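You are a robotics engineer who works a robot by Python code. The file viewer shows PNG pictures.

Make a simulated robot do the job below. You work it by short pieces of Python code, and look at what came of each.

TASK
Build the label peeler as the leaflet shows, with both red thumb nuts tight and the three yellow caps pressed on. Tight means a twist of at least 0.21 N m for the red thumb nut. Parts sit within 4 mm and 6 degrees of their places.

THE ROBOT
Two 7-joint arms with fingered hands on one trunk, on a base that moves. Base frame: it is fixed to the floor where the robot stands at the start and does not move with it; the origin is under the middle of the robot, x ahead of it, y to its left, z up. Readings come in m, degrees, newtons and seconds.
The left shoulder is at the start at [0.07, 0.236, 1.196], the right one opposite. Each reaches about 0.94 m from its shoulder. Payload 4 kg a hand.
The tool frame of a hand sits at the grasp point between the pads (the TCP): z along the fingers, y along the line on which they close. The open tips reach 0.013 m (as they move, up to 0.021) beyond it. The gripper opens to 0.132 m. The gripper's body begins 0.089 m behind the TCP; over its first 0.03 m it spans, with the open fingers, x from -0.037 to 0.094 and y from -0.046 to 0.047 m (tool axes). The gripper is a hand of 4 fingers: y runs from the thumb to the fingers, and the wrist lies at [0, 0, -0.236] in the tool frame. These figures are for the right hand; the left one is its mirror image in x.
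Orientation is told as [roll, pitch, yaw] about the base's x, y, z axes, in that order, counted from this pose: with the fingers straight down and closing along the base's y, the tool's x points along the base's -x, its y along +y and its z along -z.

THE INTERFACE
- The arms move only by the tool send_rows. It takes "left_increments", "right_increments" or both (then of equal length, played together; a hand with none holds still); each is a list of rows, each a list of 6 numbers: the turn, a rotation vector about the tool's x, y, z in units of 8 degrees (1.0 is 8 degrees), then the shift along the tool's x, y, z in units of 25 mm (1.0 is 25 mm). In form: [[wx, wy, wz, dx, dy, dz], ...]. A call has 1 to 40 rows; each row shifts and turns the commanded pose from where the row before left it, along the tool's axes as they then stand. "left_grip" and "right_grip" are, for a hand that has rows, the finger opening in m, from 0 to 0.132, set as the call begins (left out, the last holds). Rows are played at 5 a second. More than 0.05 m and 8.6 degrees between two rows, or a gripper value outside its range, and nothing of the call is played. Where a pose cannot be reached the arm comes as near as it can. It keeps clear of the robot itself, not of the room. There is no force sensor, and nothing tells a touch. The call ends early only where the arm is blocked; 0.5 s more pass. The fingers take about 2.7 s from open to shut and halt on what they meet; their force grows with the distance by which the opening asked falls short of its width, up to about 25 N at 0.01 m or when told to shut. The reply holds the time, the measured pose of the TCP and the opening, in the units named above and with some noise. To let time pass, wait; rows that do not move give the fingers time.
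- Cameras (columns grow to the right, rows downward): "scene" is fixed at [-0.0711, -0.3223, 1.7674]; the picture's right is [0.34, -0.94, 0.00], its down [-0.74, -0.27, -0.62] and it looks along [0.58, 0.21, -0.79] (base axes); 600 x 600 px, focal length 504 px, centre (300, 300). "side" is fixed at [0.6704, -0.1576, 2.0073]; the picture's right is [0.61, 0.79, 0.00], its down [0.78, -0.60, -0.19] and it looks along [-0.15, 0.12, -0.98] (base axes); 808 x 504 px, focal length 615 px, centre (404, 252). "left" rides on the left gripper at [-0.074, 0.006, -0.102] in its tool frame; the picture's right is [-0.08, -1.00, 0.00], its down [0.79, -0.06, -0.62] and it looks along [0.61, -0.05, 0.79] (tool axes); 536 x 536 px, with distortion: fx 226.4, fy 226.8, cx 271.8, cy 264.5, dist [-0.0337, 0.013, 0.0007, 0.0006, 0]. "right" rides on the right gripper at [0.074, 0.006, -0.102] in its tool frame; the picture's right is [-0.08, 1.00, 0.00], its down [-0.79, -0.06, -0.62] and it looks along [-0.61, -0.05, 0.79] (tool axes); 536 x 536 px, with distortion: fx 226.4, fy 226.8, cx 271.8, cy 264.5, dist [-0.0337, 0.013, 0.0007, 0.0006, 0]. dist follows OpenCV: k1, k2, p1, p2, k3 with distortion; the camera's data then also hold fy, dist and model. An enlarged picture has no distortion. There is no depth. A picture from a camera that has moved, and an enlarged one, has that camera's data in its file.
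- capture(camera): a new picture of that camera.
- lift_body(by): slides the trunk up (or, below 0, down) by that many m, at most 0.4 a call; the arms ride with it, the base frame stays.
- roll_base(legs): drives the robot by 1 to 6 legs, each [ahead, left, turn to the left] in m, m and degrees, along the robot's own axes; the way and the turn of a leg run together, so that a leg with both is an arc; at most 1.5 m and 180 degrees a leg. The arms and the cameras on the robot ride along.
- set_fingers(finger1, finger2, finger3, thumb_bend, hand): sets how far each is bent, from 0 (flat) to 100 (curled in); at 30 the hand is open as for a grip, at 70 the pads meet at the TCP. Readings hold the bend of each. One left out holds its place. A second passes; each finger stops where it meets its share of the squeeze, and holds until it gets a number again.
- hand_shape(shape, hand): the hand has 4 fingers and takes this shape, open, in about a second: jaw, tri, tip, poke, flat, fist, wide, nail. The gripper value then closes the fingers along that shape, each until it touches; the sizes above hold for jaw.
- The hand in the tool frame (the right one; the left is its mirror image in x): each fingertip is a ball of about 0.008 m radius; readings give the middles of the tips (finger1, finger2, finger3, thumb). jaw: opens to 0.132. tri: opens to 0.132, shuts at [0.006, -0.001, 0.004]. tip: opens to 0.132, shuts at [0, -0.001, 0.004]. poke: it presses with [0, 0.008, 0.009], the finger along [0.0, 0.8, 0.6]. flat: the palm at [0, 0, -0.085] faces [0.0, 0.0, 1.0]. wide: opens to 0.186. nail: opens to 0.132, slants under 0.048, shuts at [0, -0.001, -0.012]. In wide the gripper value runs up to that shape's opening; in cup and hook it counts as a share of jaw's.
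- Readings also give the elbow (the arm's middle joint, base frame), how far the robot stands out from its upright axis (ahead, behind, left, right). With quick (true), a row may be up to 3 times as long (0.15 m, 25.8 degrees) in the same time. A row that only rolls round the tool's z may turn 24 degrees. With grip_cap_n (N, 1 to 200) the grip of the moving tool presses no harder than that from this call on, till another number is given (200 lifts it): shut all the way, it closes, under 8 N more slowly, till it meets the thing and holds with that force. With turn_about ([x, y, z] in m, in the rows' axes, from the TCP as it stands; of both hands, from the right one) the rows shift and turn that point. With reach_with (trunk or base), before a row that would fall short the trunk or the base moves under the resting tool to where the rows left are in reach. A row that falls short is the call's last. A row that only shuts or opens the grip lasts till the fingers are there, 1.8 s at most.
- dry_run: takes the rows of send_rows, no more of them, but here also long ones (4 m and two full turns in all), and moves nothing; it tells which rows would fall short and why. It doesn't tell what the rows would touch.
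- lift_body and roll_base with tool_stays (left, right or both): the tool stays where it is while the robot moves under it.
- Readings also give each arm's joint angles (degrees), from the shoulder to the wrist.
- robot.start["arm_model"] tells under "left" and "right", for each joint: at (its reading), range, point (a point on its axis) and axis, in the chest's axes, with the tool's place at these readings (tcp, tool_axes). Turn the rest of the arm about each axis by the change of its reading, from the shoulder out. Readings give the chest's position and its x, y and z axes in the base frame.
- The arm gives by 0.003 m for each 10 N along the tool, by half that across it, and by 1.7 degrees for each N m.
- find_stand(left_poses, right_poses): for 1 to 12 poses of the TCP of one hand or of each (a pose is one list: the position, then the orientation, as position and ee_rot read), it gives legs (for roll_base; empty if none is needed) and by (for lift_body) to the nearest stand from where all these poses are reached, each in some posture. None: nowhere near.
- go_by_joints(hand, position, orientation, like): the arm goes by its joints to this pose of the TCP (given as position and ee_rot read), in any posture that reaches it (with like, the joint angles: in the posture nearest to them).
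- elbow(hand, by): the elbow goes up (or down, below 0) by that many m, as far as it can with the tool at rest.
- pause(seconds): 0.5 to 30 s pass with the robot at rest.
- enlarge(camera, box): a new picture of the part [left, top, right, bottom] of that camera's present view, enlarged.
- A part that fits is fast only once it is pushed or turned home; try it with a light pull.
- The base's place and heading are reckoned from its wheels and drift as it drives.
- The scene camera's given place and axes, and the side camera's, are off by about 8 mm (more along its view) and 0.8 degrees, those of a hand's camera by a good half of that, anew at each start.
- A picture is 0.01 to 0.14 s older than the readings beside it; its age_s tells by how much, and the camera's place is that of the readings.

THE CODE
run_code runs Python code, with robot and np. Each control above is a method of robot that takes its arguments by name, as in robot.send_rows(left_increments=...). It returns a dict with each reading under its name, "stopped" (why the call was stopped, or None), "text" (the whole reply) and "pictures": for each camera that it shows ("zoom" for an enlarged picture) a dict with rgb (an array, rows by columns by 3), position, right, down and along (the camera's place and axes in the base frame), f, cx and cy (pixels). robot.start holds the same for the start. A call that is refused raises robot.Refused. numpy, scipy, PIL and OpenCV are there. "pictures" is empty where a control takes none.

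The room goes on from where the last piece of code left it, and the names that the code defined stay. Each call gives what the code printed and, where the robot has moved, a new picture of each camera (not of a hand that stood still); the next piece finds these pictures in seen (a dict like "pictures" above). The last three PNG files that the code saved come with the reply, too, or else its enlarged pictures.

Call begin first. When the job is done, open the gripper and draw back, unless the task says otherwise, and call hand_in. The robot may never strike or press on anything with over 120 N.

Request:
begin()

```text
The code runs in /workdir/runs/start0.
t: 0.0
left_position: [0.5596, -0.0096, 1.0699]
left_ee_rot: [0.1, 0.1, 0.0]
left_finger_gap: 0.1318
left_shape: jaw
left_bend: [30.0, 30.0, 30.0, 30.0]
left_fingertips: [[-0.0229, 0.0737, 0.0048], [-0.0006, 0.0733, 0.0047], [0.0233, 0.0742, 0.0051], [-0.0009, -0.0758, 0.0038]]
left_joint angles: [124.9, 1.5, -111.9, 74.5, -80.4, 38.9, -110.6]
left_elbow: [0.3644, 0.2136, 1.3863]
right_position: [0.4306, -0.523, 1.1194]
right_ee_rot: [0.1, -0.1, -0.1]
right_finger_gap: 0.1323
right_shape: jaw
right_bend: [30.0, 30.0, 30.0, 30.0]
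right_fingertips: [[0.0226, 0.0742, 0.0055], [-0.0003, 0.0737, 0.0043], [-0.0234, 0.0743, 0.0054], [-0.0005, -0.0744, 0.003]]
right_joint angles: [-6.6, 134.8, 3.1, 96.6, -77.4, 43.3, 15.7]
right_elbow: [0.1273, -0.4829, 1.4373]
trunk travel left (down, up): [-0.675, 0.265]
robot x, y, heading: [-0.0031, -0.0004, -0.2]
stands out: [0.66, 0.288, 0.302, 0.61]
chest position: [0.0033, -0.0009, 1.1953]
chest axes: [[1.0, 0.0, -0.0032], [0.0, 1.0, 0.0018], [0.0032, -0.0018, 1.0]]
at 0 s; pictures: scene, right, left, side
```

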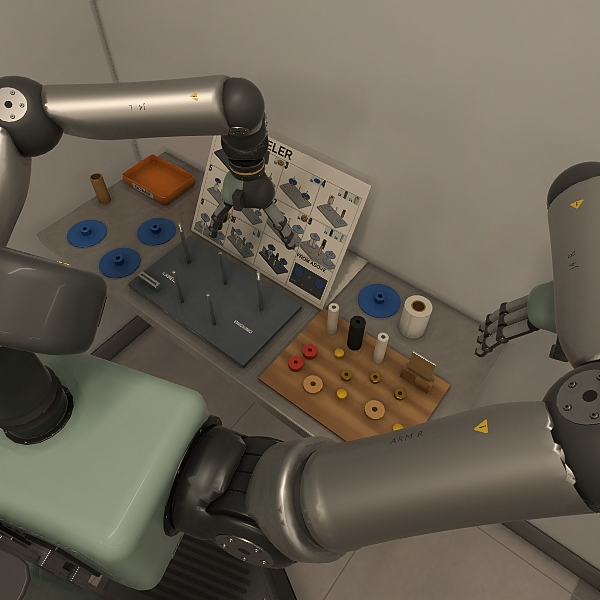

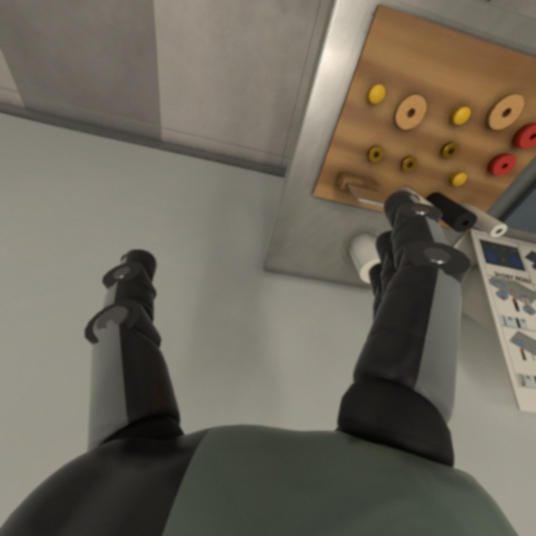

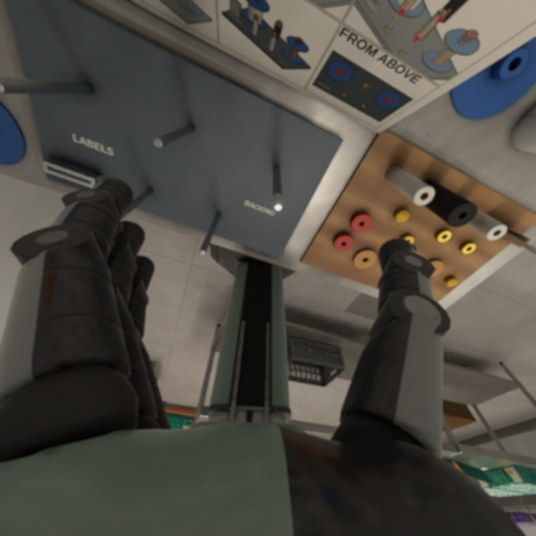

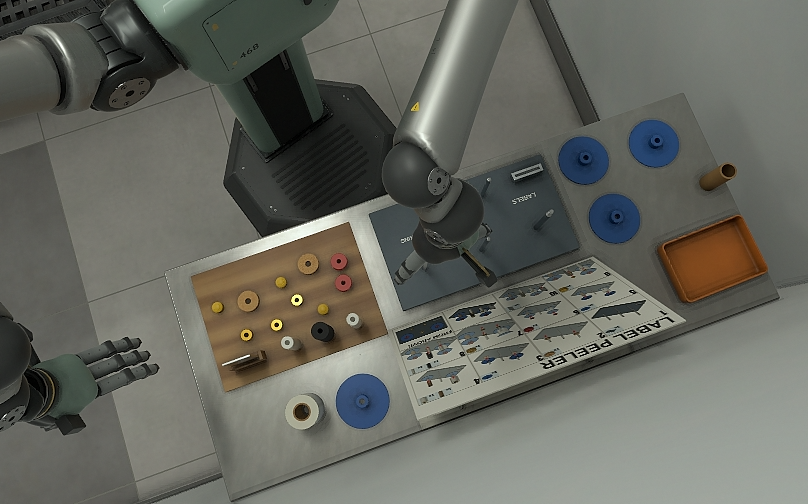

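```python
import numpy as np
from PIL import Image
print(robot.start.keys())
r=robot.enlarge(camera="side", box=[385,245,695,425])
z=r['pictures']['zoom']; print(z['rgb'].shape, {k:v for k,v in z.items() if k!='rgb'})
Image.fromarray(z['rgb']).rotate(180).save('a.png')
r=robot.enlarge(camera="scene", box=[185,125,375,315])
z=r['pictures']['zoom']; print(z['rgb'].shape)
Image.fromarray(z['rgb']).save('b.png')
print(robot.start['arm_model'])
print(r['text'])
```

```text
dict_keys(['stopped', 'text', 't', 'left_position', 'left_ee_rot', 'left_finger_gap', 'left_shape', 'left_bend', 'left_fingertips', 'left_joint angles', 'left_elbow', 'right_position', 'right_ee_rot', 'right_finger_gap', 'right_shape', 'right_bend', 'right_fingertips', 'right_joint angles', 'right_elbow', 'trunk travel left (down, up)', 'robot x, y, heading', 'stands out', 'chest position', 'chest axes', 'pictures', 'arm_model'])
(504, 808, 3) {'position': array([ 0.6704, -0.1576,  2.0073]), 'right': array([0.6108, 0.7918, 0.    ]), 'down': array([ 0.7774, -0.5998, -0.1895]), 'along': array([-0.1501,  0.1158, -0.9819]), 'f': 1603.3, 'cx': 49.5, 'cy': 35.7, 'age_s': 0.028}
(600, 600, 3)
{'left': {'at': [124.87, 1.52, -111.93, 74.47, -80.39, 38.88, -110.57], 'range': [[-66.0, 170.0], [-23.0, 147.0], [-147.0, 147.0], [2.0, 144.0], [-84.0, 84.0], [-115.0, 115.0], [-172.0, 172.0]], 'point': [[0.0661, 0.1644, 0.0002], [0.0661, 0.2377, 0.0001], [0.1514, 0.2405, 0.0599], [0.3577, 0.2181, 0.1904], [0.5052, -0.0216, 0.175], [0.5517, -0.0045, 0.1142], [0.552, -0.0046, 0.0592]], 'axis': [[0.0, -1.0, 0.0018], [-0.5744, 0.0015, 0.8186], [-0.8183, -0.0276, -0.5742], [0.5247, 0.3719, -0.7657], [-0.7256, -0.2751, -0.6308], [-0.3514, 0.9362, -0.0041], [-0.0052, 0.0024, 1.0]], 'slides': [False, False, False, False, False, False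, False], 'tcp': [0.5529, -0.005, -0.1222], 'tool_axes': [[-1.0, 0.0, -0.0052], [0.0, 1.0, -0.0024], [0.0052, -0.0024, -1.0]]}, 'right': {'at': [-6.59, 134.78, 3.11, 96.63, -77.38, 43.25, 15.71], 'range': [[-66.0, 170.0], [-23.0, 147.0], [-147.0, 147.0], [2.0, 144.0], [-84.0, 84.0], [-115.0, 115.0], [-172.0, 172.0]], 'point': [[0.0661, -0.1601, 0.0008], [0.0661, -0.2334, 0.0009], [0.0743, -0.3072, 0.074], [0.1247, -0.4783, 0.2422], [0.4056, -0.4667, 0.2207], [0.4205, -0.5187, 0.1638], [0.4208, -0.5188, 0.1088]], 'axis': [[0.0, -1.0, 0.0018], [-0.9938, 0.0002, 0.1115], [0.0786, -0.7085, 0.7013], [0.0252, 0.7046, 0.7091], [0.1931, -0.6994, 0.6881], [0.9627, 0.2706, 0.0048], [0.0058, -0.0026, -1.0]], 'slides': [False, False, False, False, False, False, False], 'tcp': [0.4218, -0.5193, -0.0725], 'tool_axes': [[-1.0, 0.0001, -0.0058], [0.0001, 1.0, -0.0026], [0.0058, -0.0026, -1.0]]}}
3.16 times; it has an f, cx and cy of its own
at 0 s; pictures: a.png, b.png
```

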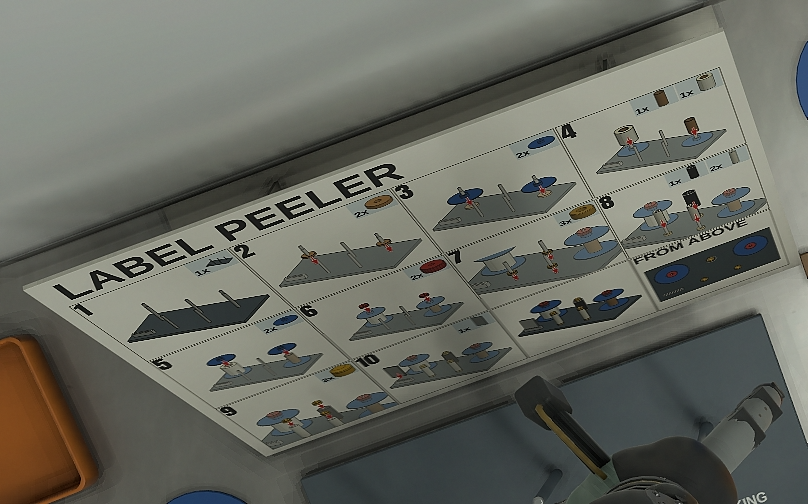

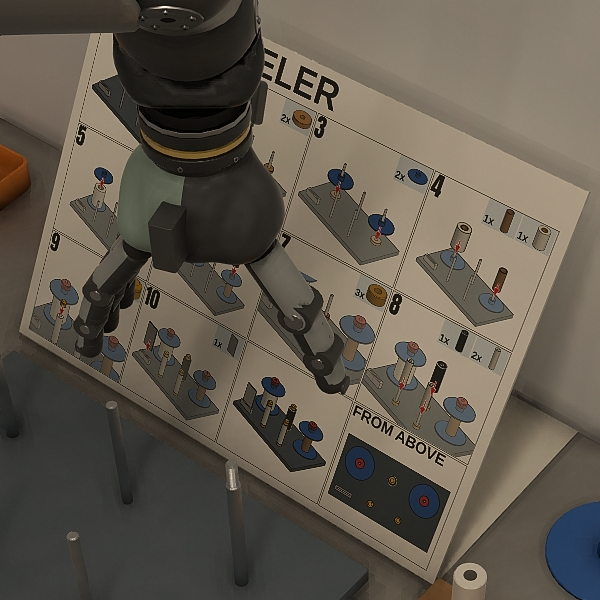

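```python
import cv2
from scipy.spatial.transform import Rotation as Rot
np.set_printoptions(precision=4, suppress=True, linewidth=150)
R0=np.diag([-1.,1,-1])
def rpy2R(rpy): return Rot.from_euler('xyz',rpy,degrees=True).as_matrix()@R0
def R2rpy(R): return Rot.from_matrix(R@R0.T).as_euler('xyz',degrees=True)
def ray(cam,u,v):
    if 'dist' in cam and cam.get('dist') is not None:
        K=np.array([[cam['f'],0,cam['cx']],[0,cam.get('fy',cam['f']),cam['cy']],[0,0,1.]])
        p=cv2.undistortPoints(np.array([[[u,v]]],float),K,np.array(cam['dist'],float))[0,0]
    else:
        p=[(u-cam['cx'])/cam['f'],(v-cam['cy'])/cam.get('fy',cam['f'])]
    d=np.array(cam['right'])*p[0]+np.array(cam['down'])*p[1]+np.array(cam['along'])
    return np.array(cam['position'],float),d/np.linalg.norm(d)
def onz(cam,u,v,z):
    o,d=ray(cam,u,v); return o+d*(z-o[2])/d[2]
def tri(*obs):
    A=np.zeros((3,3));b=np.zeros(3);rs=[]
    for c,u,v in obs:
        o,d=ray(c,u,v);M=np.eye(3)-np.outer(d,d);A+=M;b+=M@o;rs.append((o,M))
    p=np.linalg.solve(A,b)
    return p,[round(float(np.linalg.norm(M@(p-o))),4) for o,M in rs]
def proj(cam,P):
    P=np.atleast_2d(np.array(P,float))-np.array(cam['position'])
    x=P@np.array(cam['right']);y=P@np.array(cam['down']);z=P@np.array(cam['along'])
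    x=x/z;y=y/z
    if cam.get('dist') is not None:
        k1,k2,p1,p2,k3=cam['dist'];r2=x*x+y*y;k=1+k1*r2+k2*r2*r2+k3*r2**3
        x,y=x*k+2*p1*x*y+p2*(r2+2*x*x),y*k+p1*(r2+2*y*y)+2*p2*x*y
    return np.stack([x*cam['f']+cam['cx'],y*cam.get('fy',cam['f'])+cam['cy']],1).squeeze()
S=robot.start['pictures']
print({k:v for k,v in S['left'].items() if k!='rgb'})
sc,sd=S['scene'],S['side']
for n,a,b in [('board corner near-left',(259,378),(349,222)),('plate near right',(245,365),(369,212)),('plate far right',(301,306),(402,311)),('blue4',(379,296),(362,401)),('red',(296,362),(339,261)),('blueA',(120,258),(585,157)),('leaflet top R',(371,185),(418,420)),('table corner',(37,234),(684,93)),('tube top',(96,176),(729,171)),('black top',(357,319),(320,331))]:
    print(n,tri((sc,*a),(sd,*b)))
```

```text
{'position': array([ 0.6331, -0.0043,  1.1716]), 'right': array([ 0.0776, -0.997 , -0.0002]), 'down': array([-0.7849, -0.0612,  0.6167]), 'along': array([-0.6148, -0.0477, -0.7872]), 'f': 226.4, 'cx': 271.8, 'cy': 264.5, 'fy': 226.8, 'dist': array([-0.0337,  0.013 ,  0.0007,  0.0006,  0.    ]), 'model': 'radial', 'age_s': 0.02}
board corner near-left (array([ 0.3823, -0.0694,  0.8522]), [0.0, 0.0])
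plate near right (array([ 0.3939, -0.0311,  0.8648]), [0.0029, 0.0029])
plate far right (array([ 0.5811, -0.0919,  0.861 ]), [0.0019, 0.0019])
blue4 (array([ 0.6664, -0.2499,  0.864 ]), [0.0006, 0.0006])
red (array([ 0.4352, -0.1309,  0.8675]), [0.0003, 0.0003])
blueA (array([0.5626, 0.3686, 0.8711]), [0.0003, 0.0003])
leaflet top R (array([ 0.7363, -0.1835,  1.1119]), [0.0, 0.0])
table corner (array([0.5787, 0.6294, 0.8488]), [0.0027, 0.0027])
tube top (array([0.7484, 0.5337, 0.9334]), [0.0029, 0.0029])
black top (array([ 0.5289, -0.2298,  0.9435]), [0.0012, 0.0012])
at 0 s; pictures: none, as the robot has not moved
```

```python
ST={'last':robot.start}
def upd(r):
    if 'left_position' in r: ST['last']=r
    return r
def pose(h):
    r=ST['last']; return np.array(r[h+'_position'],float), rpy2R(r[h+'_ee_rot'])
CMD={h:pose(h) for h in ('left','right')}
def mkrows(p0,Ra,p1,Rb,step=0.03,astep=7.0,n=None):
    rv=Rot.from_matrix(Ra.T@Rb).as_rotvec(); ang=np.degrees(np.linalg.norm(rv))
    if n is None: n=int(max(1,np.ceil(np.linalg.norm(p1-p0)/step-1e-6),np.ceil(ang/astep-1e-6)))
    rows=[];R=Ra.copy()
    for i in range(n):
        d=R.T@((p1-p0)/n)
        rows.append([float(x) for x in list(np.degrees(rv/n)/8)+list(d/0.025)])
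        R=R@Rot.from_rotvec(rv/n).as_matrix()
    return rows
def show(r,h):
    print(h,'t',r['t'],'pos',r[h+'_position'],'rot',r[h+'_ee_rot'],'gap',r[h+'_finger_gap'],'stopped',r['stopped'])
def rows_to(h,p,R,step=0.03,astep=7.0):
    p0,Ra=pose(h); return mkrows(p0,Ra,np.array(p,float),R,step,astep)
rows=rows_to('left',[0.52,0.0,1.14],rpy2R([0,0,0]))
r=upd(robot.send_rows(left_increments=rows)); show(r,'left')
rows=rows_to('left',[0.42,0.42,1.16],rpy2R([0,0,0]))
print(robot.dry_run(left_increments=rows)['text'])
r=upd(robot.send_rows(left_increments=rows)); show(r,'left')
print(r['text'])
```

```text
left t 1.8 pos [0.5171, 0.0028, 1.1406] rot [0.1, 0.1, 0.0] gap 0.1318 stopped None
left hand would fall short: row 13, 14, 15 (row 13: joint 3, 5 at its end (1 is at the shoulder); short by 0.013 m and 0.0 degrees; another posture of the arm reaches the last pose; with reach_with the robot looks for a place from which the rows are in reach)
left fingertips at the last pose, as now bent (base frame): [[0.444, 0.493, 1.153], [0.421, 0.493, 1.152], [0.398, 0.493, 1.152], [0.421, 0.343, 1.154]]
left t 5.0 pos [0.4361, 0.3509, 1.1559] rot [-0.1, -0.4, -0.1] gap 0.1318 stopped None
t: 5.0
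left_position: [0.4361, 0.3509, 1.1559]
left_ee_rot: [-0.1, -0.4, -0.1]
left_finger_gap: 0.1318
left_shape: jaw
left_bend: [30.0, 30.0, 30.0, 30.0]
left_fingertips: [[-0.0229, 0.0737, 0.0048], [-0.0006, 0.0733, 0.0047], [0.0233, 0.0742, 0.0051], [-0.0009, -0.0758, 0.0038]]
left_joint angles: [166.1, 44.3, -146.0, 109.3, -84.3, 45.4, -138.5]
left_elbow: [0.1593, 0.4683, 1.4429]
left hand out of reach, approached as far as the arm can: row 13 (row 13: joint 3, 5 at its end (1 is at the shoulder); short by 0.013 m and 0.0 degrees)
right_position: [0.4312, -0.5235, 1.1176]
right_ee_rot: [0.1, 0.0, -0.1]
right_finger_gap: 0.1323
right_shape: jaw
right_bend: [30.0, 30.0, 30.0, 30.0]
right_fingertips: [[0.0226, 0.0742, 0.0055], [-0.0003, 0.0737, 0.0043], [-0.0234, 0.0743, 0.0054], [-0.0005, -0.0744, 0.003]]
right_joint angles: [-7.0, 134.9, 3.1, 96.2, -77.3, 43.4, 15.5]
right_elbow: [0.1284, -0.4772, 1.4391]
left joints allow a turn about the tool's z of: [30.0, -310.0]
trunk travel left (down, up): [-0.675, 0.265]
robot x, y, heading: [-0.0031, -0.0004, -0.2]
stands out: [0.536, 0.288, 0.55, 0.61]
chest position: [0.0031, -0.0003, 1.1959]
chest axes: [[1.0, 0.0, -0.0028], [0.0, 1.0, 0.0007], [0.0028, -0.0007, 1.0]]
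at 5 s; pictures: scene, left, side
```

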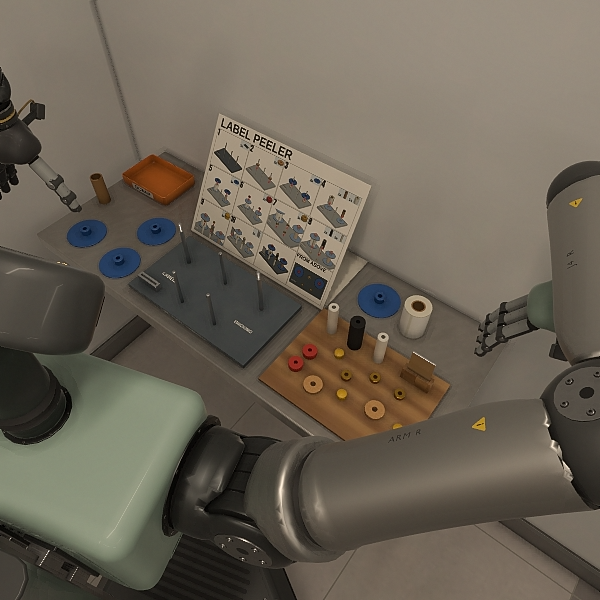

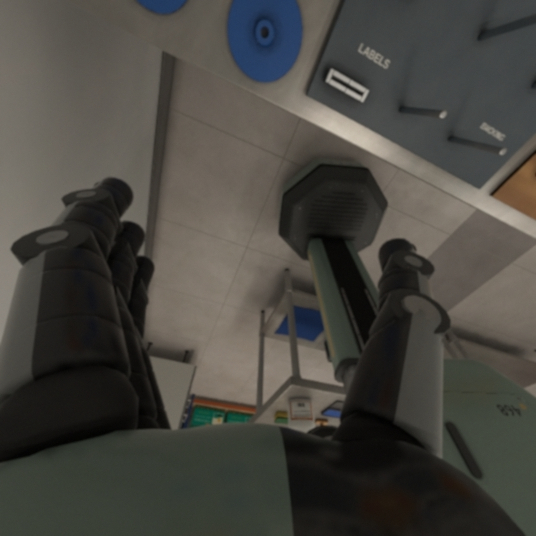

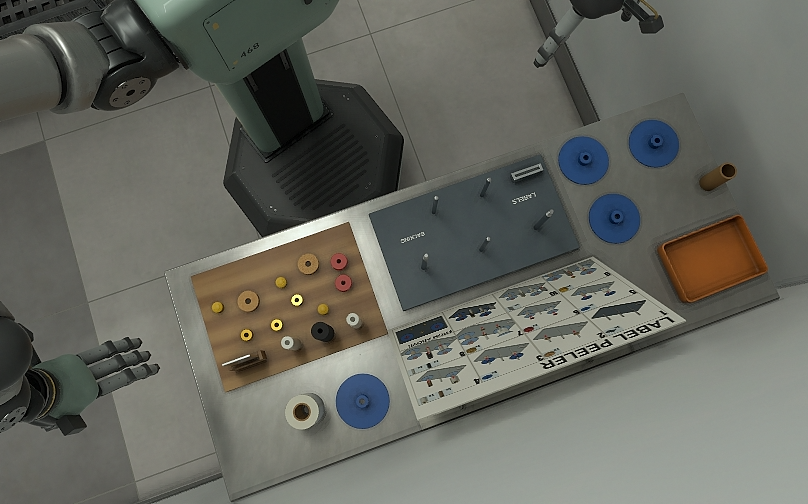

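```python
def zoom(cam,box,fn=None,scale=1,rot=0):
    r=robot.enlarge(camera=cam,box=[int(round(x)) for x in box]); z=r['pictures']['zoom']
    if fn:
        im=Image.fromarray(z['rgb'])
        if scale!=1: im=im.resize((int(im.width*scale),int(im.height*scale)),Image.LANCZOS)
        if rot: im=im.rotate(rot)
        im.save(fn)
    return z
z1=zoom('scene',[195,115,295,215],'a.png',1.6)
z2=zoom('scene',[265,155,365,255],'b.png',1.6)
z3=zoom('scene',[187,170,287,270],'c.png',1.6)
```

```text
at 5 s; pictures: a.png, b.png, c.png
```

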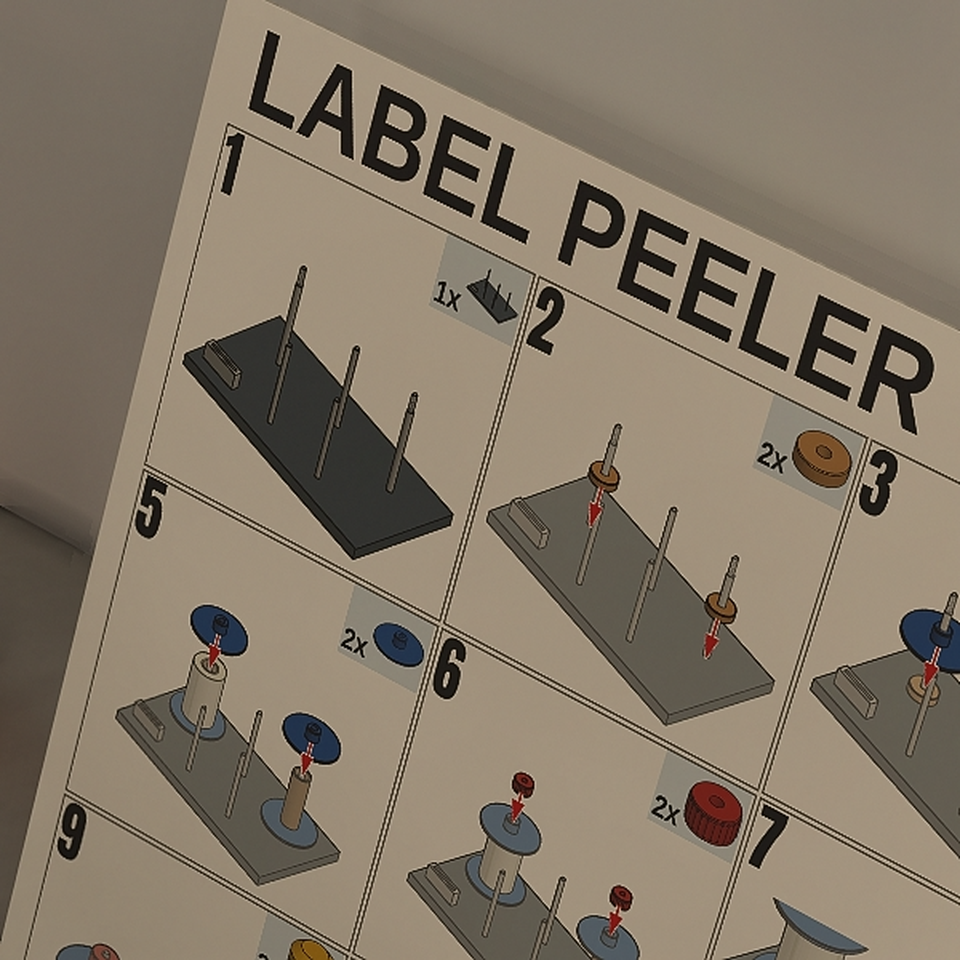

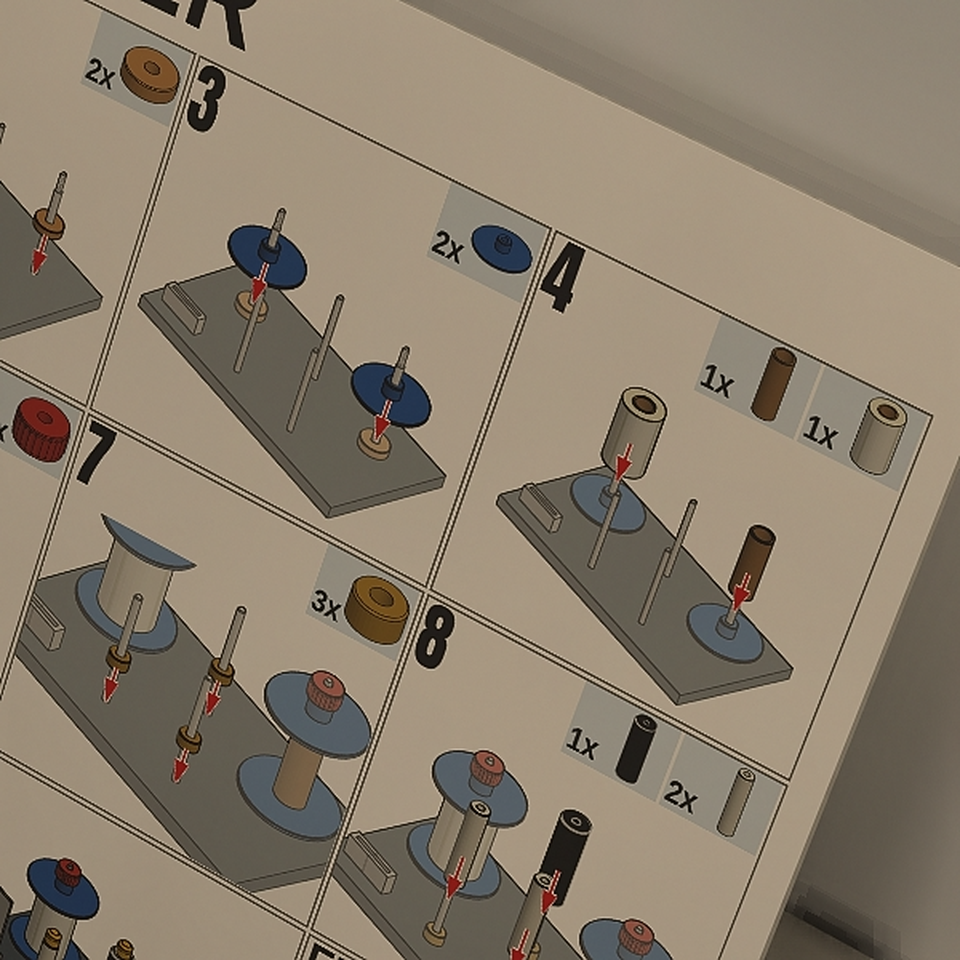

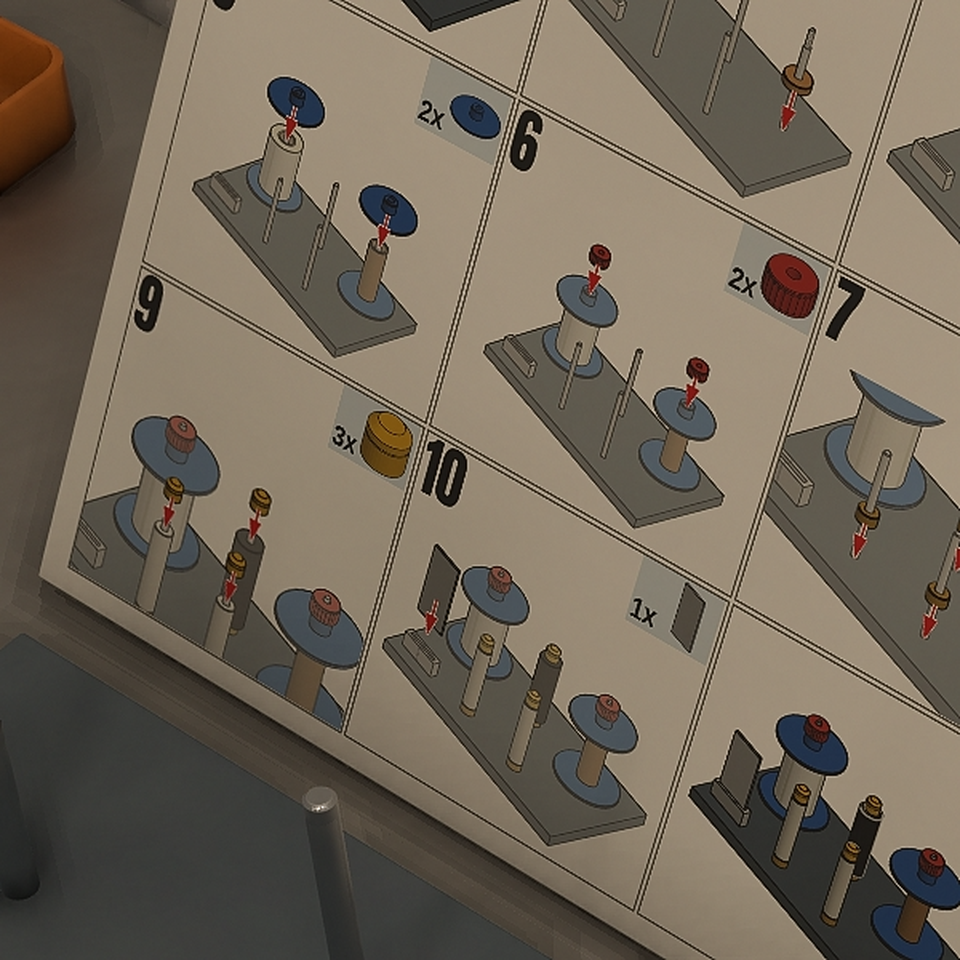

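```python
z4=zoom('scene',[250,208,350,308],'a.png',1.6)
z5=zoom('scene',[255,270,455,470],'b.png',1.6)
z6=zoom('side',[185,215,405,445],'c.png',1.5)
```

```text
at 5 s; pictures: a.png, b.png, c.png
```

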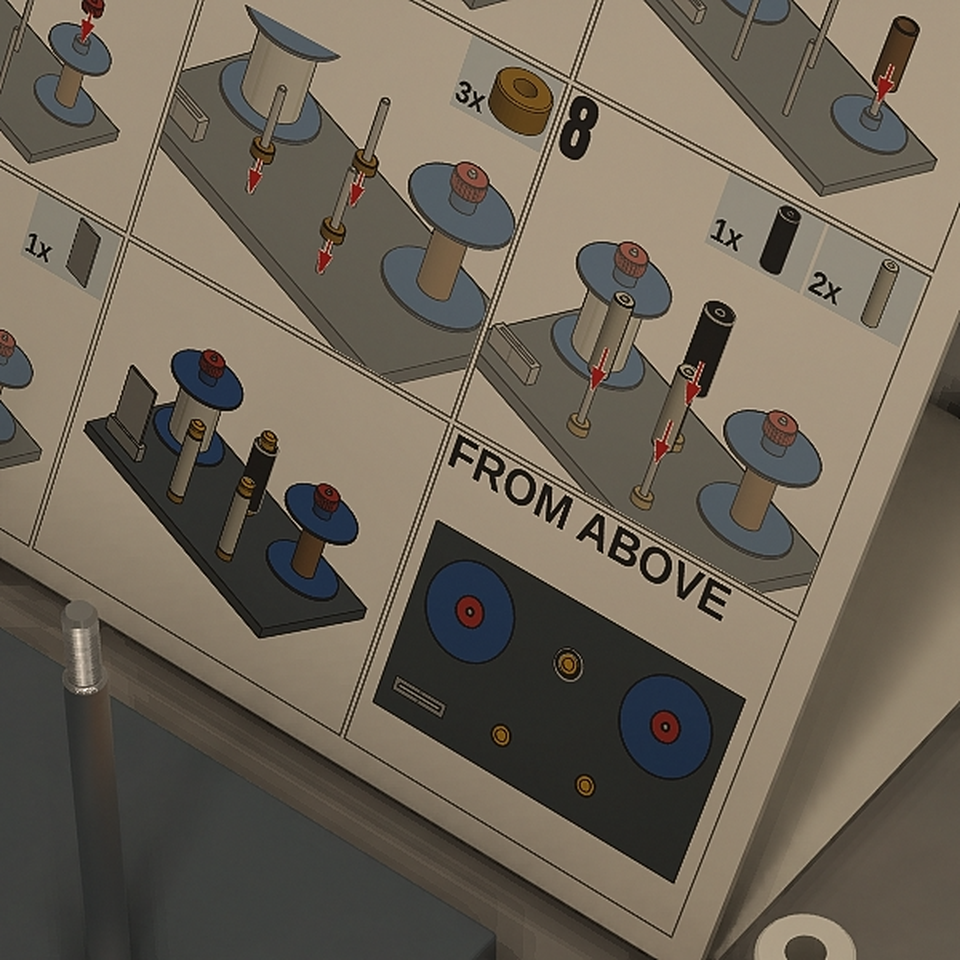

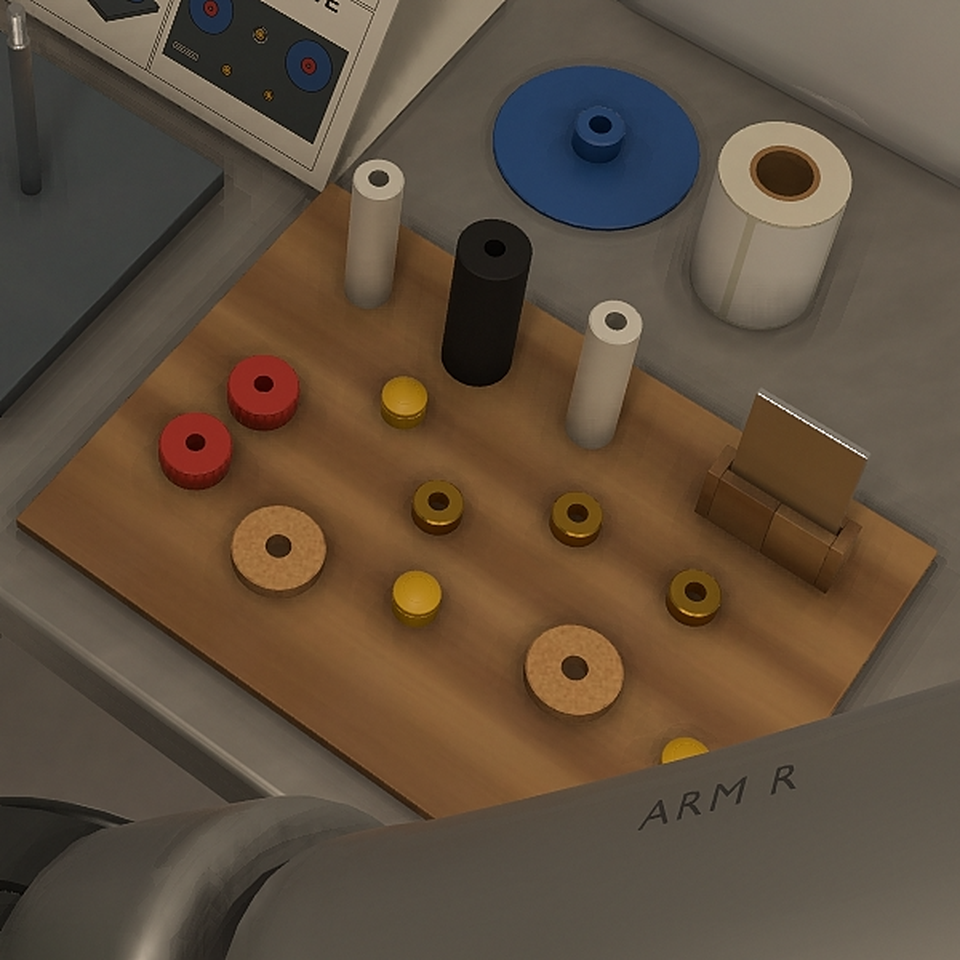

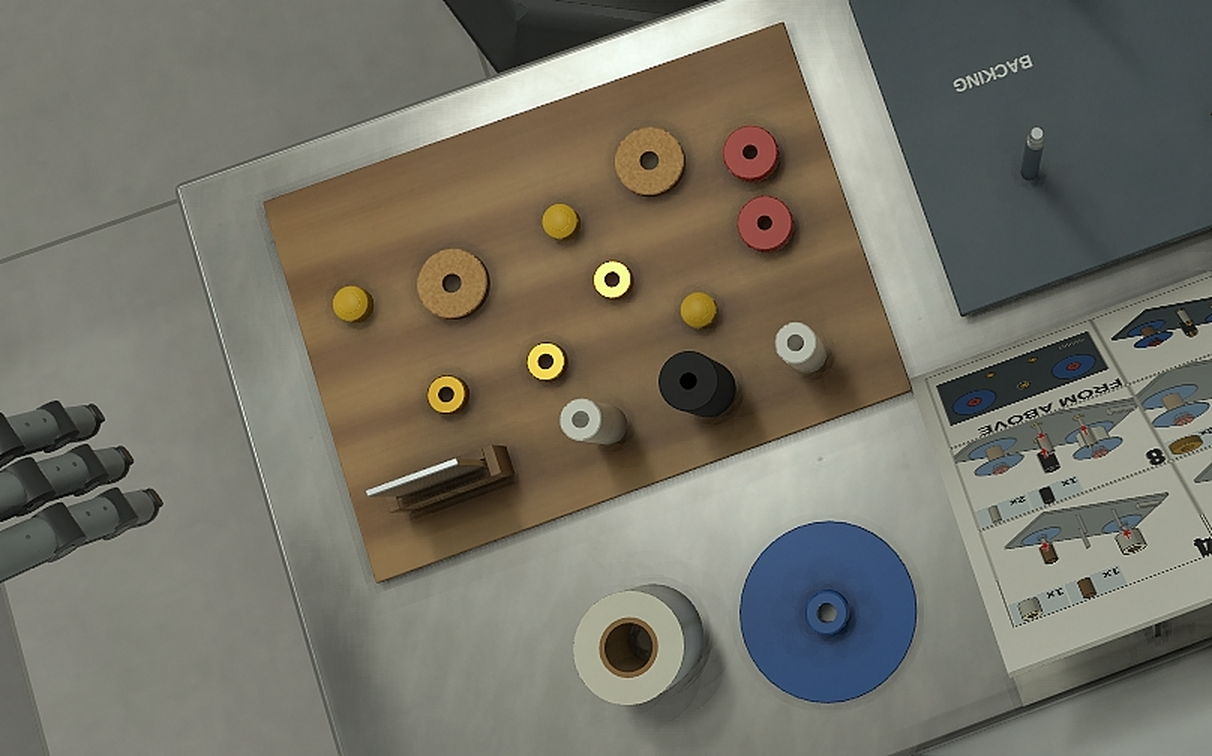

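```python
z7=zoom('scene',[120,205,310,395],'a.png',1.6)
z8=zoom('scene',[55,145,205,295],'b.png',1.6)
z9=zoom('side',[360,130,600,320],'c.png',1.5)
```

```text
at 5 s; pictures: a.png, b.png, c.png
```

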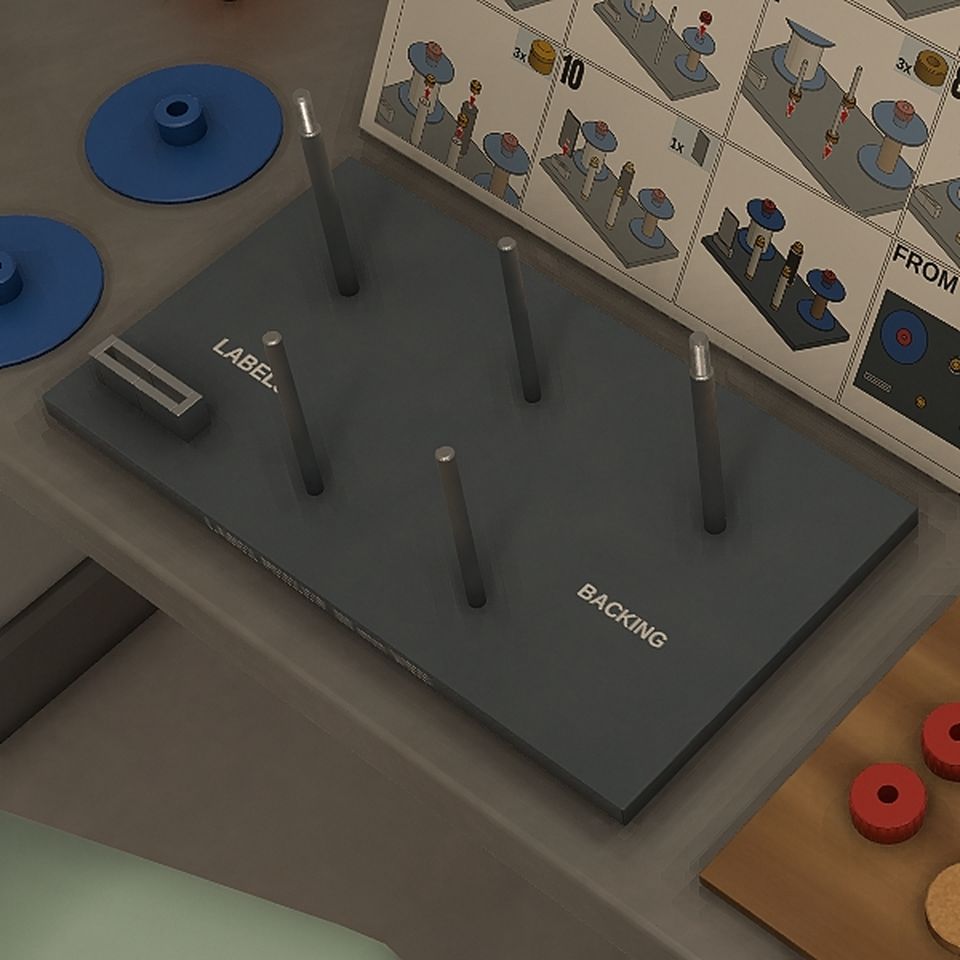

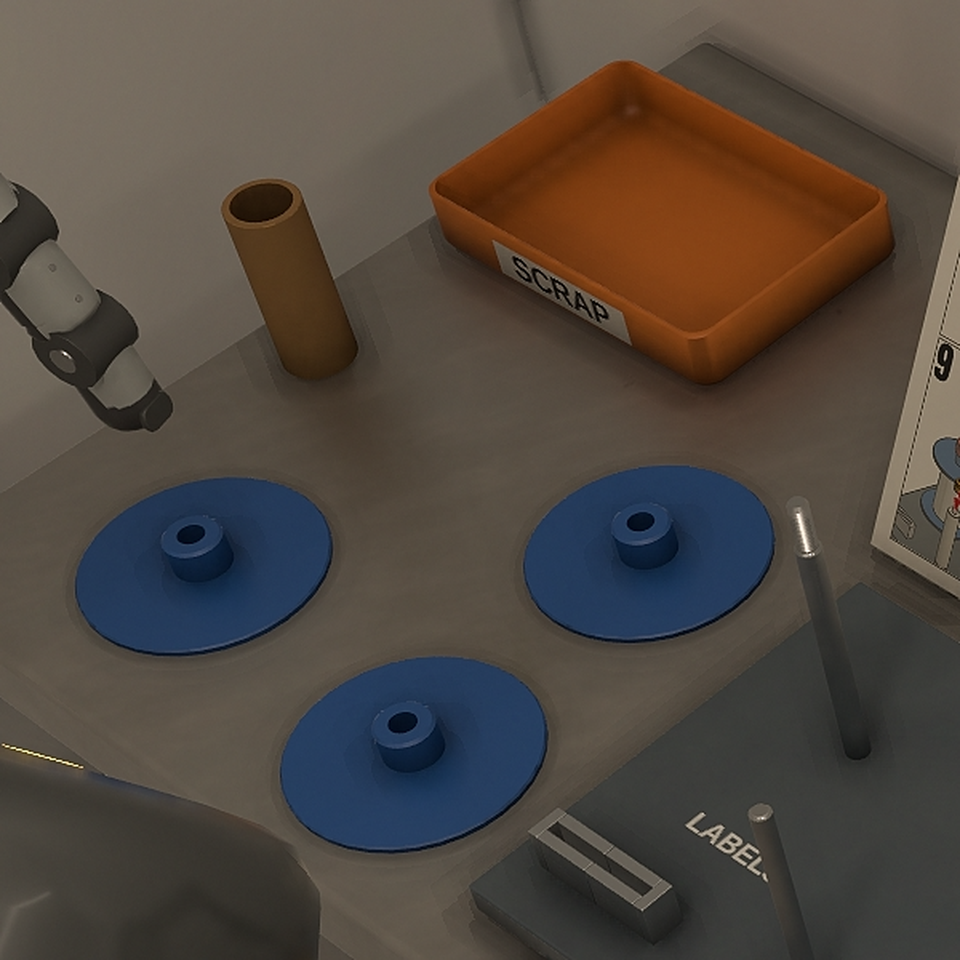

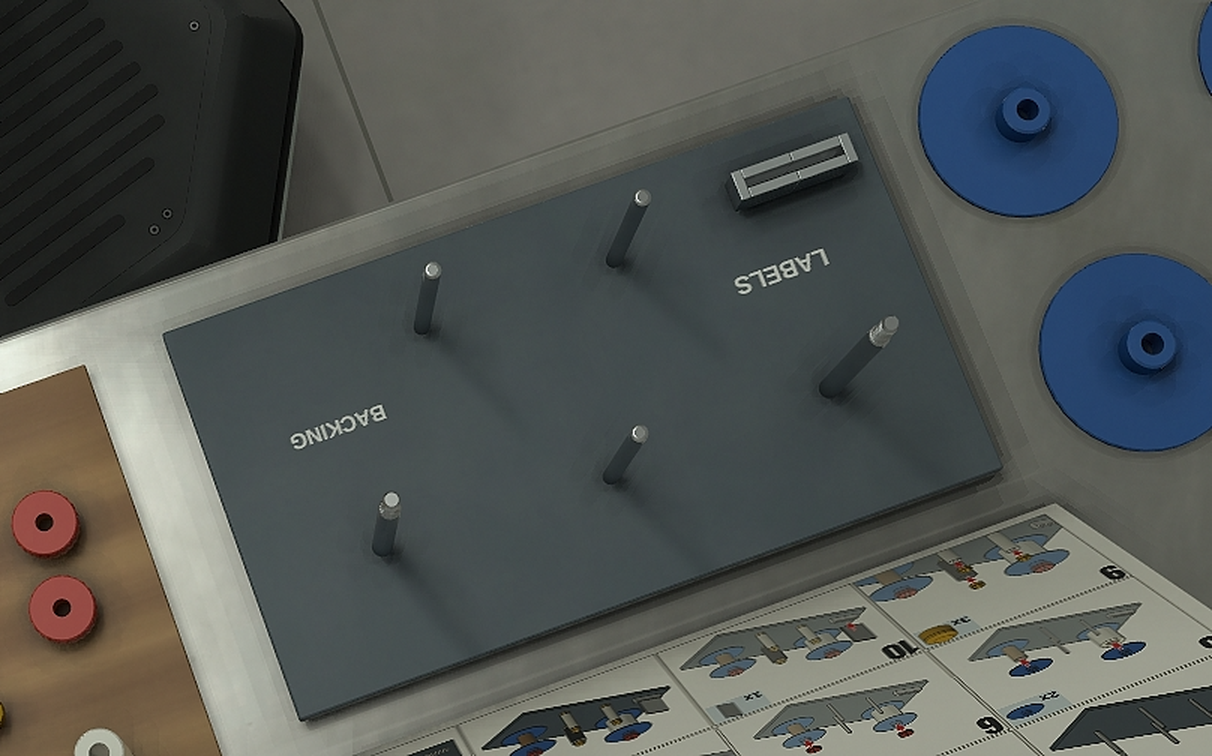

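```python
def T2(za,a,sa,zb,b,sb): 
    return tri((za,(a[0]+.5)/sa-.5,(a[1]+.5)/sa-.5),(zb,(b[0]+.5)/sb-.5,(b[1]+.5)/sb-.5))
P0={}
for n,a,b in [('redA',(195,442),(750,152)),('redB',(263,383),(764,223)),('corkA',(278,545),(649,160)),('corkB',(574,668),(452,283)),
 ('brA',(438,500),(612,279)),('brB',(577,513),(546,361)),('brC',(695,591),(446,394)),('capA',(404,395),(699,310)),('capB',(417,592),(560,221)),
 ('whA',(378,178),(795,343)),('blk',(494,248),(688,380)),('whB',(616,321),(580,419)),('discD',(600,124),(827,613)),('roll',(785,173),(628,648)),
 ('plL',(761,392),(457,461)),('plR',(867,455),(368,493)),('boardNL',(18,523),(783,23)),('boardFR',(936,553),(378,582))]:
    p,e=T2(z5,a,1.6,z6,b,1.5); P0[n]=p; print(n,p,e)
for n,a,b in [('spL',(302,95),(890,323)),('spLsh',(310,132),(880,337)),('spLb',(348,290),(829,389)),('spR',(699,339),(391,499)),('spRsh',(702,375),(389,511)),('spRb',(714,526),(383,548)),
 ('pinB',(507,243),(639,433)),('pinBb',(532,397),(611,477)),('pinL',(272,338),(642,197)),('pinLb',(315,489),(614,260)),('pinR',(445,453),(432,270)),('pinRb',(477,601),(422,328)),
 ('plNR',(624,810),(163,335)),('plFR',(917,511),(301,718)),('plNL',(44,400),(849,97)),('plFL',(354,157),(1001,467)),('slNL',(88,355),(848,133)),('slNR',(180,416),(731,174)),('slFR',(202,395),(741,201)),('slFL',(110,336),(858,160))]:
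    p,e=T2(z7,a,1.6,z9,b,1.5); P0[n]=p; print(n,p,e)
for n,a,b in [('discA',(402,722),(1027,109)),('discB',(640,521),(1152,343))]:
    p,e=T2(z8,a,1.6,z9,b,1.5); P0[n]=p; print(n,p,e)
z10=zoom('side',[560,90,790,310],'c.png',1.5)
def dia(z,s,px,P): return px/s/z['f']*((P-z['position'])@z['along'])
for n,px in [('redA',54),('corkA',69),('brA',37),('capA',37),('whA',41),('blk',59),('discD',44),('roll',113)]: print(n,dia(z6,1.5,px,P0[n]))
print('disc',dia(z6,1.5,178,P0['discD']))
```

```text
redA [ 0.4349 -0.1308  0.8676] [0.0004, 0.0004]
redB [ 0.4729 -0.1488  0.8682] [0.0005, 0.0005]
corkA [ 0.4023 -0.1796  0.8628] [0.0001, 0.0001]
corkB [ 0.3909 -0.3105  0.8606] [0.0003, 0.0003]
brA [ 0.4453 -0.2367  0.8637] [0.0, 0.0]
brB [ 0.46   -0.2937  0.8623] [0.0003, 0.0003]
brC [ 0.4407 -0.3489  0.8624] [0.0004, 0.0004]
capA [ 0.4898 -0.2079  0.865 ] [0.0, 0.0]
capB [ 0.4003 -0.2408  0.8642] [0.0002, 0.0002]
whA [ 0.5462 -0.1746  0.9375] [0.0003, 0.0003]
blk [ 0.5275 -0.2312  0.9372] [0.0001, 0.0001]
whB [ 0.5092 -0.2884  0.9365] [0.0004, 0.0004]
discD [ 0.6673 -0.251   0.8643] [0.0002, 0.0002]
roll [ 0.6185 -0.3387  0.9248] [0.0004, 0.0004]
plL [ 0.4892 -0.3509  0.9454] [0.001, 0.001]
plR [ 0.4745 -0.3964  0.9456] [0.0007, 0.0007]
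boardNL [ 0.3812 -0.0693  0.8501] [0.0002, 0.0002]
boardFR [ 0.5005 -0.4414  0.8491] [0.0009, 0.0009]
spL [0.6118 0.2056 0.9916] [0.0014, 0.0014]
spLsh [0.6125 0.2067 0.968 ] [0.0016, 0.0016]
spLb [0.6115 0.2071 0.8645] [0.0018, 0.0018]
spR [ 0.5417 -0.0113  0.9889] [0.0005, 0.0005]
spRsh [ 0.5422 -0.0114  0.9656] [0.0011, 0.0011]
spRb [ 0.5418 -0.0101  0.8619] [0.0011, 0.0011]
pinB [0.5816 0.0958 0.967 ] [0.0011, 0.0011]
pinBb [0.5812 0.0969 0.8636] [0.0013, 0.0013]
pinL [0.4992 0.1647 0.9667] [0.0014, 0.0014]
pinLb [0.4988 0.1655 0.8641] [0.0014, 0.0014]
pinR [0.4687 0.0701 0.9659] [0.001, 0.001]
pinRb [0.4685 0.0709 0.8626] [0.0011, 0.0011]
plNR [ 0.3948 -0.0305  0.8609] [0.0005, 0.0005]
plFR [ 0.5819 -0.0909  0.8595] [0.0002, 0.0002]
plNL [0.5044 0.31   0.8615] [0.0012, 0.0012]
plFL [0.691  0.2458 0.8665] [0.0009, 0.0009]
slNL [0.521  0.2897 0.8831] [0.0017, 0.0017]
slNR [0.5027 0.2313 0.884 ] [0.0015, 0.0015]
slFR [0.5161 0.2266 0.8854] [0.0021, 0.0021]
slFL [0.5342 0.2851 0.8837] [0.0024, 0.0024]
discA [0.5629 0.3728 0.8691] [0.0022, 0.0022]
discB [0.6888 0.3426 0.87  ] [0.0021, 0.0021]
redA 0.03091473858267628
corkA 0.03963813471382566
brA 0.021000299961553136
capA 0.020915933725320204
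whA 0.02164034585550942
blk 0.031039280099933446
discD 0.024198472589567047
roll 0.05866906061489879
disc 0.09789382093052125
at 5 s; pictures: c.png
```

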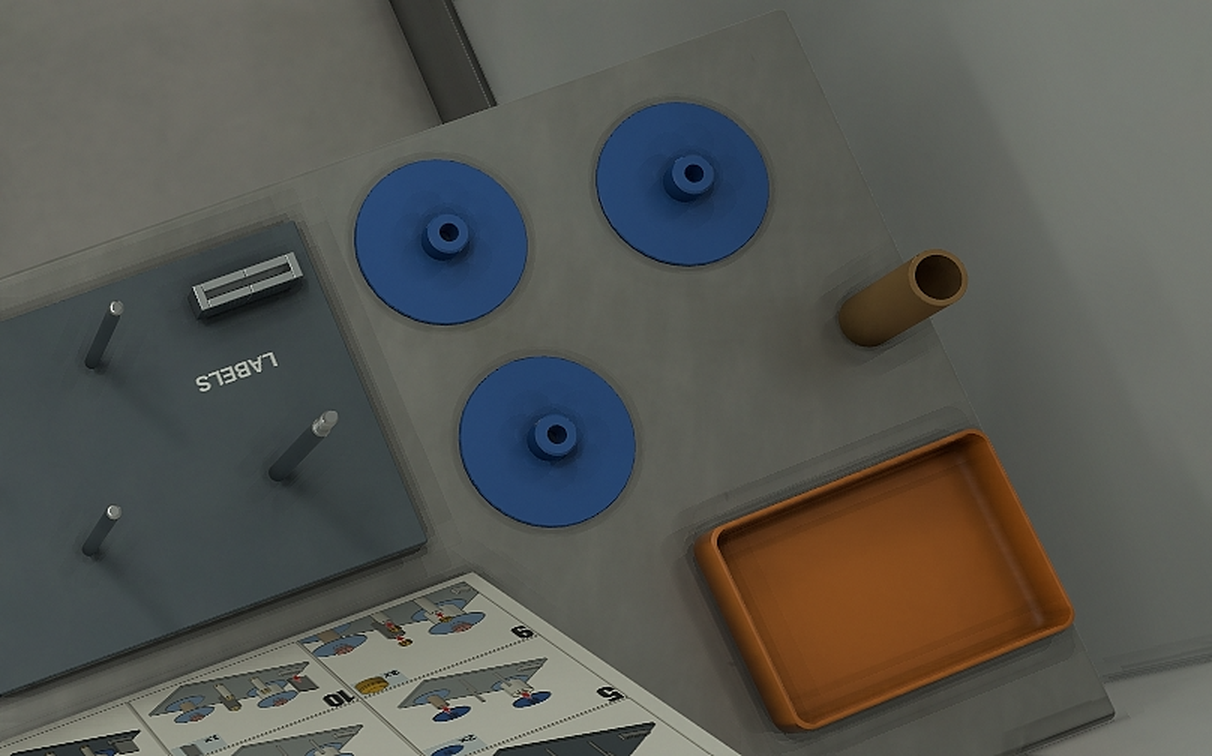

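```python
import time
p,e=T2(z8,(262,202),1.6,z10,(938,277),1.5); P0['core']=p; print(p,e,dia(z10,1.5,57,p))
p,e=T2(z8,(190,534),1.6,z10,(693,173),1.5); P0['discC']=p; print(p,e)
TH=np.radians(-17.85); U=np.array([np.cos(TH),np.sin(TH),0]); V=np.array([-np.sin(TH),np.cos(TH),0])
def uv(p): return np.array([p@U,p@V,p[2]])
for k in P0: print(k,uv(P0[k]))
print('baseboard L',uv(onz(sd,540,0,0.0)),uv(onz(sd,586,122,0.0)),uv(onz(sd,597,120,0.08)))
print('baseboard far',uv(onz(sd,135,495,0.0)),uv(onz(sd,215,476,0.0)))
print('table', uv(onz(sd,166,271,.85)),uv(onz(sd,684,93,.85)),uv(onz(sd,779,298,.85)),uv(onz(sd,232,500,.85)))
print('leaflet',uv(tri((sc,219,113),(sd,686,322))[0]),uv(tri((sc,191,230),(sd,593,256))[0]),uv(tri((sc,321,309),(sd,392,329))[0]))
AM=robot.start['arm_model']
def fk(h,q,full=False):
    m=AM[h]; R=np.eye(3);t=np.zeros(3);pts=[];axs=[]
    for i in range(7):
        a=np.array(m['axis'][i]);a=a/np.linalg.norm(a);c=np.array(m['point'][i])
        pts.append(R@c+t);axs.append(R@a)
        Ri=Rot.from_rotvec(a*np.radians(q[i]-m['at'][i])).as_matrix()
        t=R@(c-Ri@c)+t;R=R@Ri
    p=R@np.array(m['tcp'])+t;Rt=R@np.array(m['tool_axes']).T
    return (p,Rt,np.array(pts),np.array(axs)) if full else (p,Rt)
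r=ST['last']
for h in('left','right'):
    p,Rt=fk(h,r[h+'_joint angles']);print(p+np.array(r['chest position']),R2rpy(Rt),r[h+'_position'])
print(fk('right',[0]*7,True))
```

```text
[0.7468 0.5333 0.933 ] [0.0028, 0.0028] 0.030293344784848714
[0.6211 0.5057 0.8705] [0.0029, 0.0029]
redA [0.4541 0.0088 0.8676]
redB [0.4957 0.0033 0.8682]
corkA [ 0.438  -0.0477  0.8628]
corkB [ 0.4673 -0.1758  0.8606]
brA [ 0.4964 -0.0888  0.8637]
brB [ 0.5278 -0.1385  0.8623]
brC [ 0.5265 -0.1971  0.8624]
capA [ 0.53   -0.0477  0.865 ]
capB [ 0.4549 -0.1065  0.8642]
whA [0.5734 0.0013 0.9375]
blk [ 0.5729 -0.0584  0.9372]
whB [ 0.5731 -0.1184  0.9365]
discD [ 0.7121 -0.0344  0.8643]
roll [ 0.6925 -0.1328  0.9248]
plL [ 0.5733 -0.1841  0.9454]
plR [ 0.5732 -0.2318  0.9456]
boardNL [0.3841 0.0509 0.8501]
boardFR [ 0.6118 -0.2668  0.8491]
spL [0.5193 0.3833 0.9916]
spLsh [0.5197 0.3845 0.968 ]
spLb [0.5186 0.3845 0.8645]
spR [0.5191 0.1553 0.9889]
spRsh [0.5196 0.1554 0.9656]
spRb [0.5188 0.1564 0.8619]
pinB [0.5242 0.2694 0.967 ]
pinBb [0.5235 0.2704 0.8636]
pinL [0.4247 0.3098 0.9667]
pinLb [0.4241 0.3104 0.8641]
pinR [0.4247 0.2104 0.9659]
pinRb [0.4242 0.2111 0.8626]
plNR [0.3851 0.092  0.8609]
plFR [0.5818 0.0919 0.8595]
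plNL [0.3851 0.4497 0.8615]
plFL [0.5824 0.4458 0.8665]
slNL [0.4071 0.4354 0.8831]
slNR [0.4076 0.3743 0.884 ]
slFR [0.4217 0.3739 0.8854]
slFL [0.4211 0.4351 0.8837]
discA [0.4216 0.5274 0.8691]
discB [0.5506 0.5373 0.87  ]
core [0.5474 0.7366 0.933 ]
discC [0.4362 0.6718 0.8705]
baseboard L [-0.3834  0.9623  0.    ] [0.1037 0.9355 0.    ] [0.1329 0.9377 0.08  ]
baseboard far [ 0.7595 -0.8538  0.    ] [ 0.7896 -0.6055  0.    ]
table [ 0.3573 -0.3079  0.85  ] [0.3602 0.7731 0.85  ] [0.7994 0.7677 0.85  ] [ 0.7951 -0.3087  0.85  ]
leaflet [0.7578 0.4655 1.1144] [0.6057 0.4677 0.8564] [0.6077 0.0584 0.8488]
[0.4335 0.3543 1.1585] [-0.2796 -0.779  -0.1426] [0.4361, 0.3509, 1.1559]
[ 0.426  -0.5207  1.123 ] [-0.1221 -0.2337 -0.0382] [0.4312, -0.5235, 1.1176]
(array([ 0.0692, -0.235 , -0.9415]), array([[-0.0002,  1.    ,  0.0033],
       [ 1.    ,  0.0003, -0.0017],
       [-0.0017,  0.0033, -1.    ]]), array([[ 0.0661, -0.1601,  0.0008],
       [ 0.0661, -0.2334,  0.0009],
       [ 0.0665, -0.2336, -0.1033],
       [ 0.0987, -0.234 , -0.3463],
       [ 0.0683, -0.2346, -0.6267],
       [ 0.0684, -0.2347, -0.7052],
       [ 0.0687, -0.2348, -0.7602]]), array([[ 0.    , -1.    ,  0.0018],
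       [-1.    , -0.    , -0.0033],
       [ 0.0033, -0.0019, -1.    ],
       [ 0.0001, -1.    ,  0.0018],
       [-1.    , -0.0001, -0.0033],
       [ 0.0002, -1.    ,  0.0016],
       [ 0.0033, -0.0017, -1.    ]]))
at 5 s; pictures: none, as the robot has not moved
```

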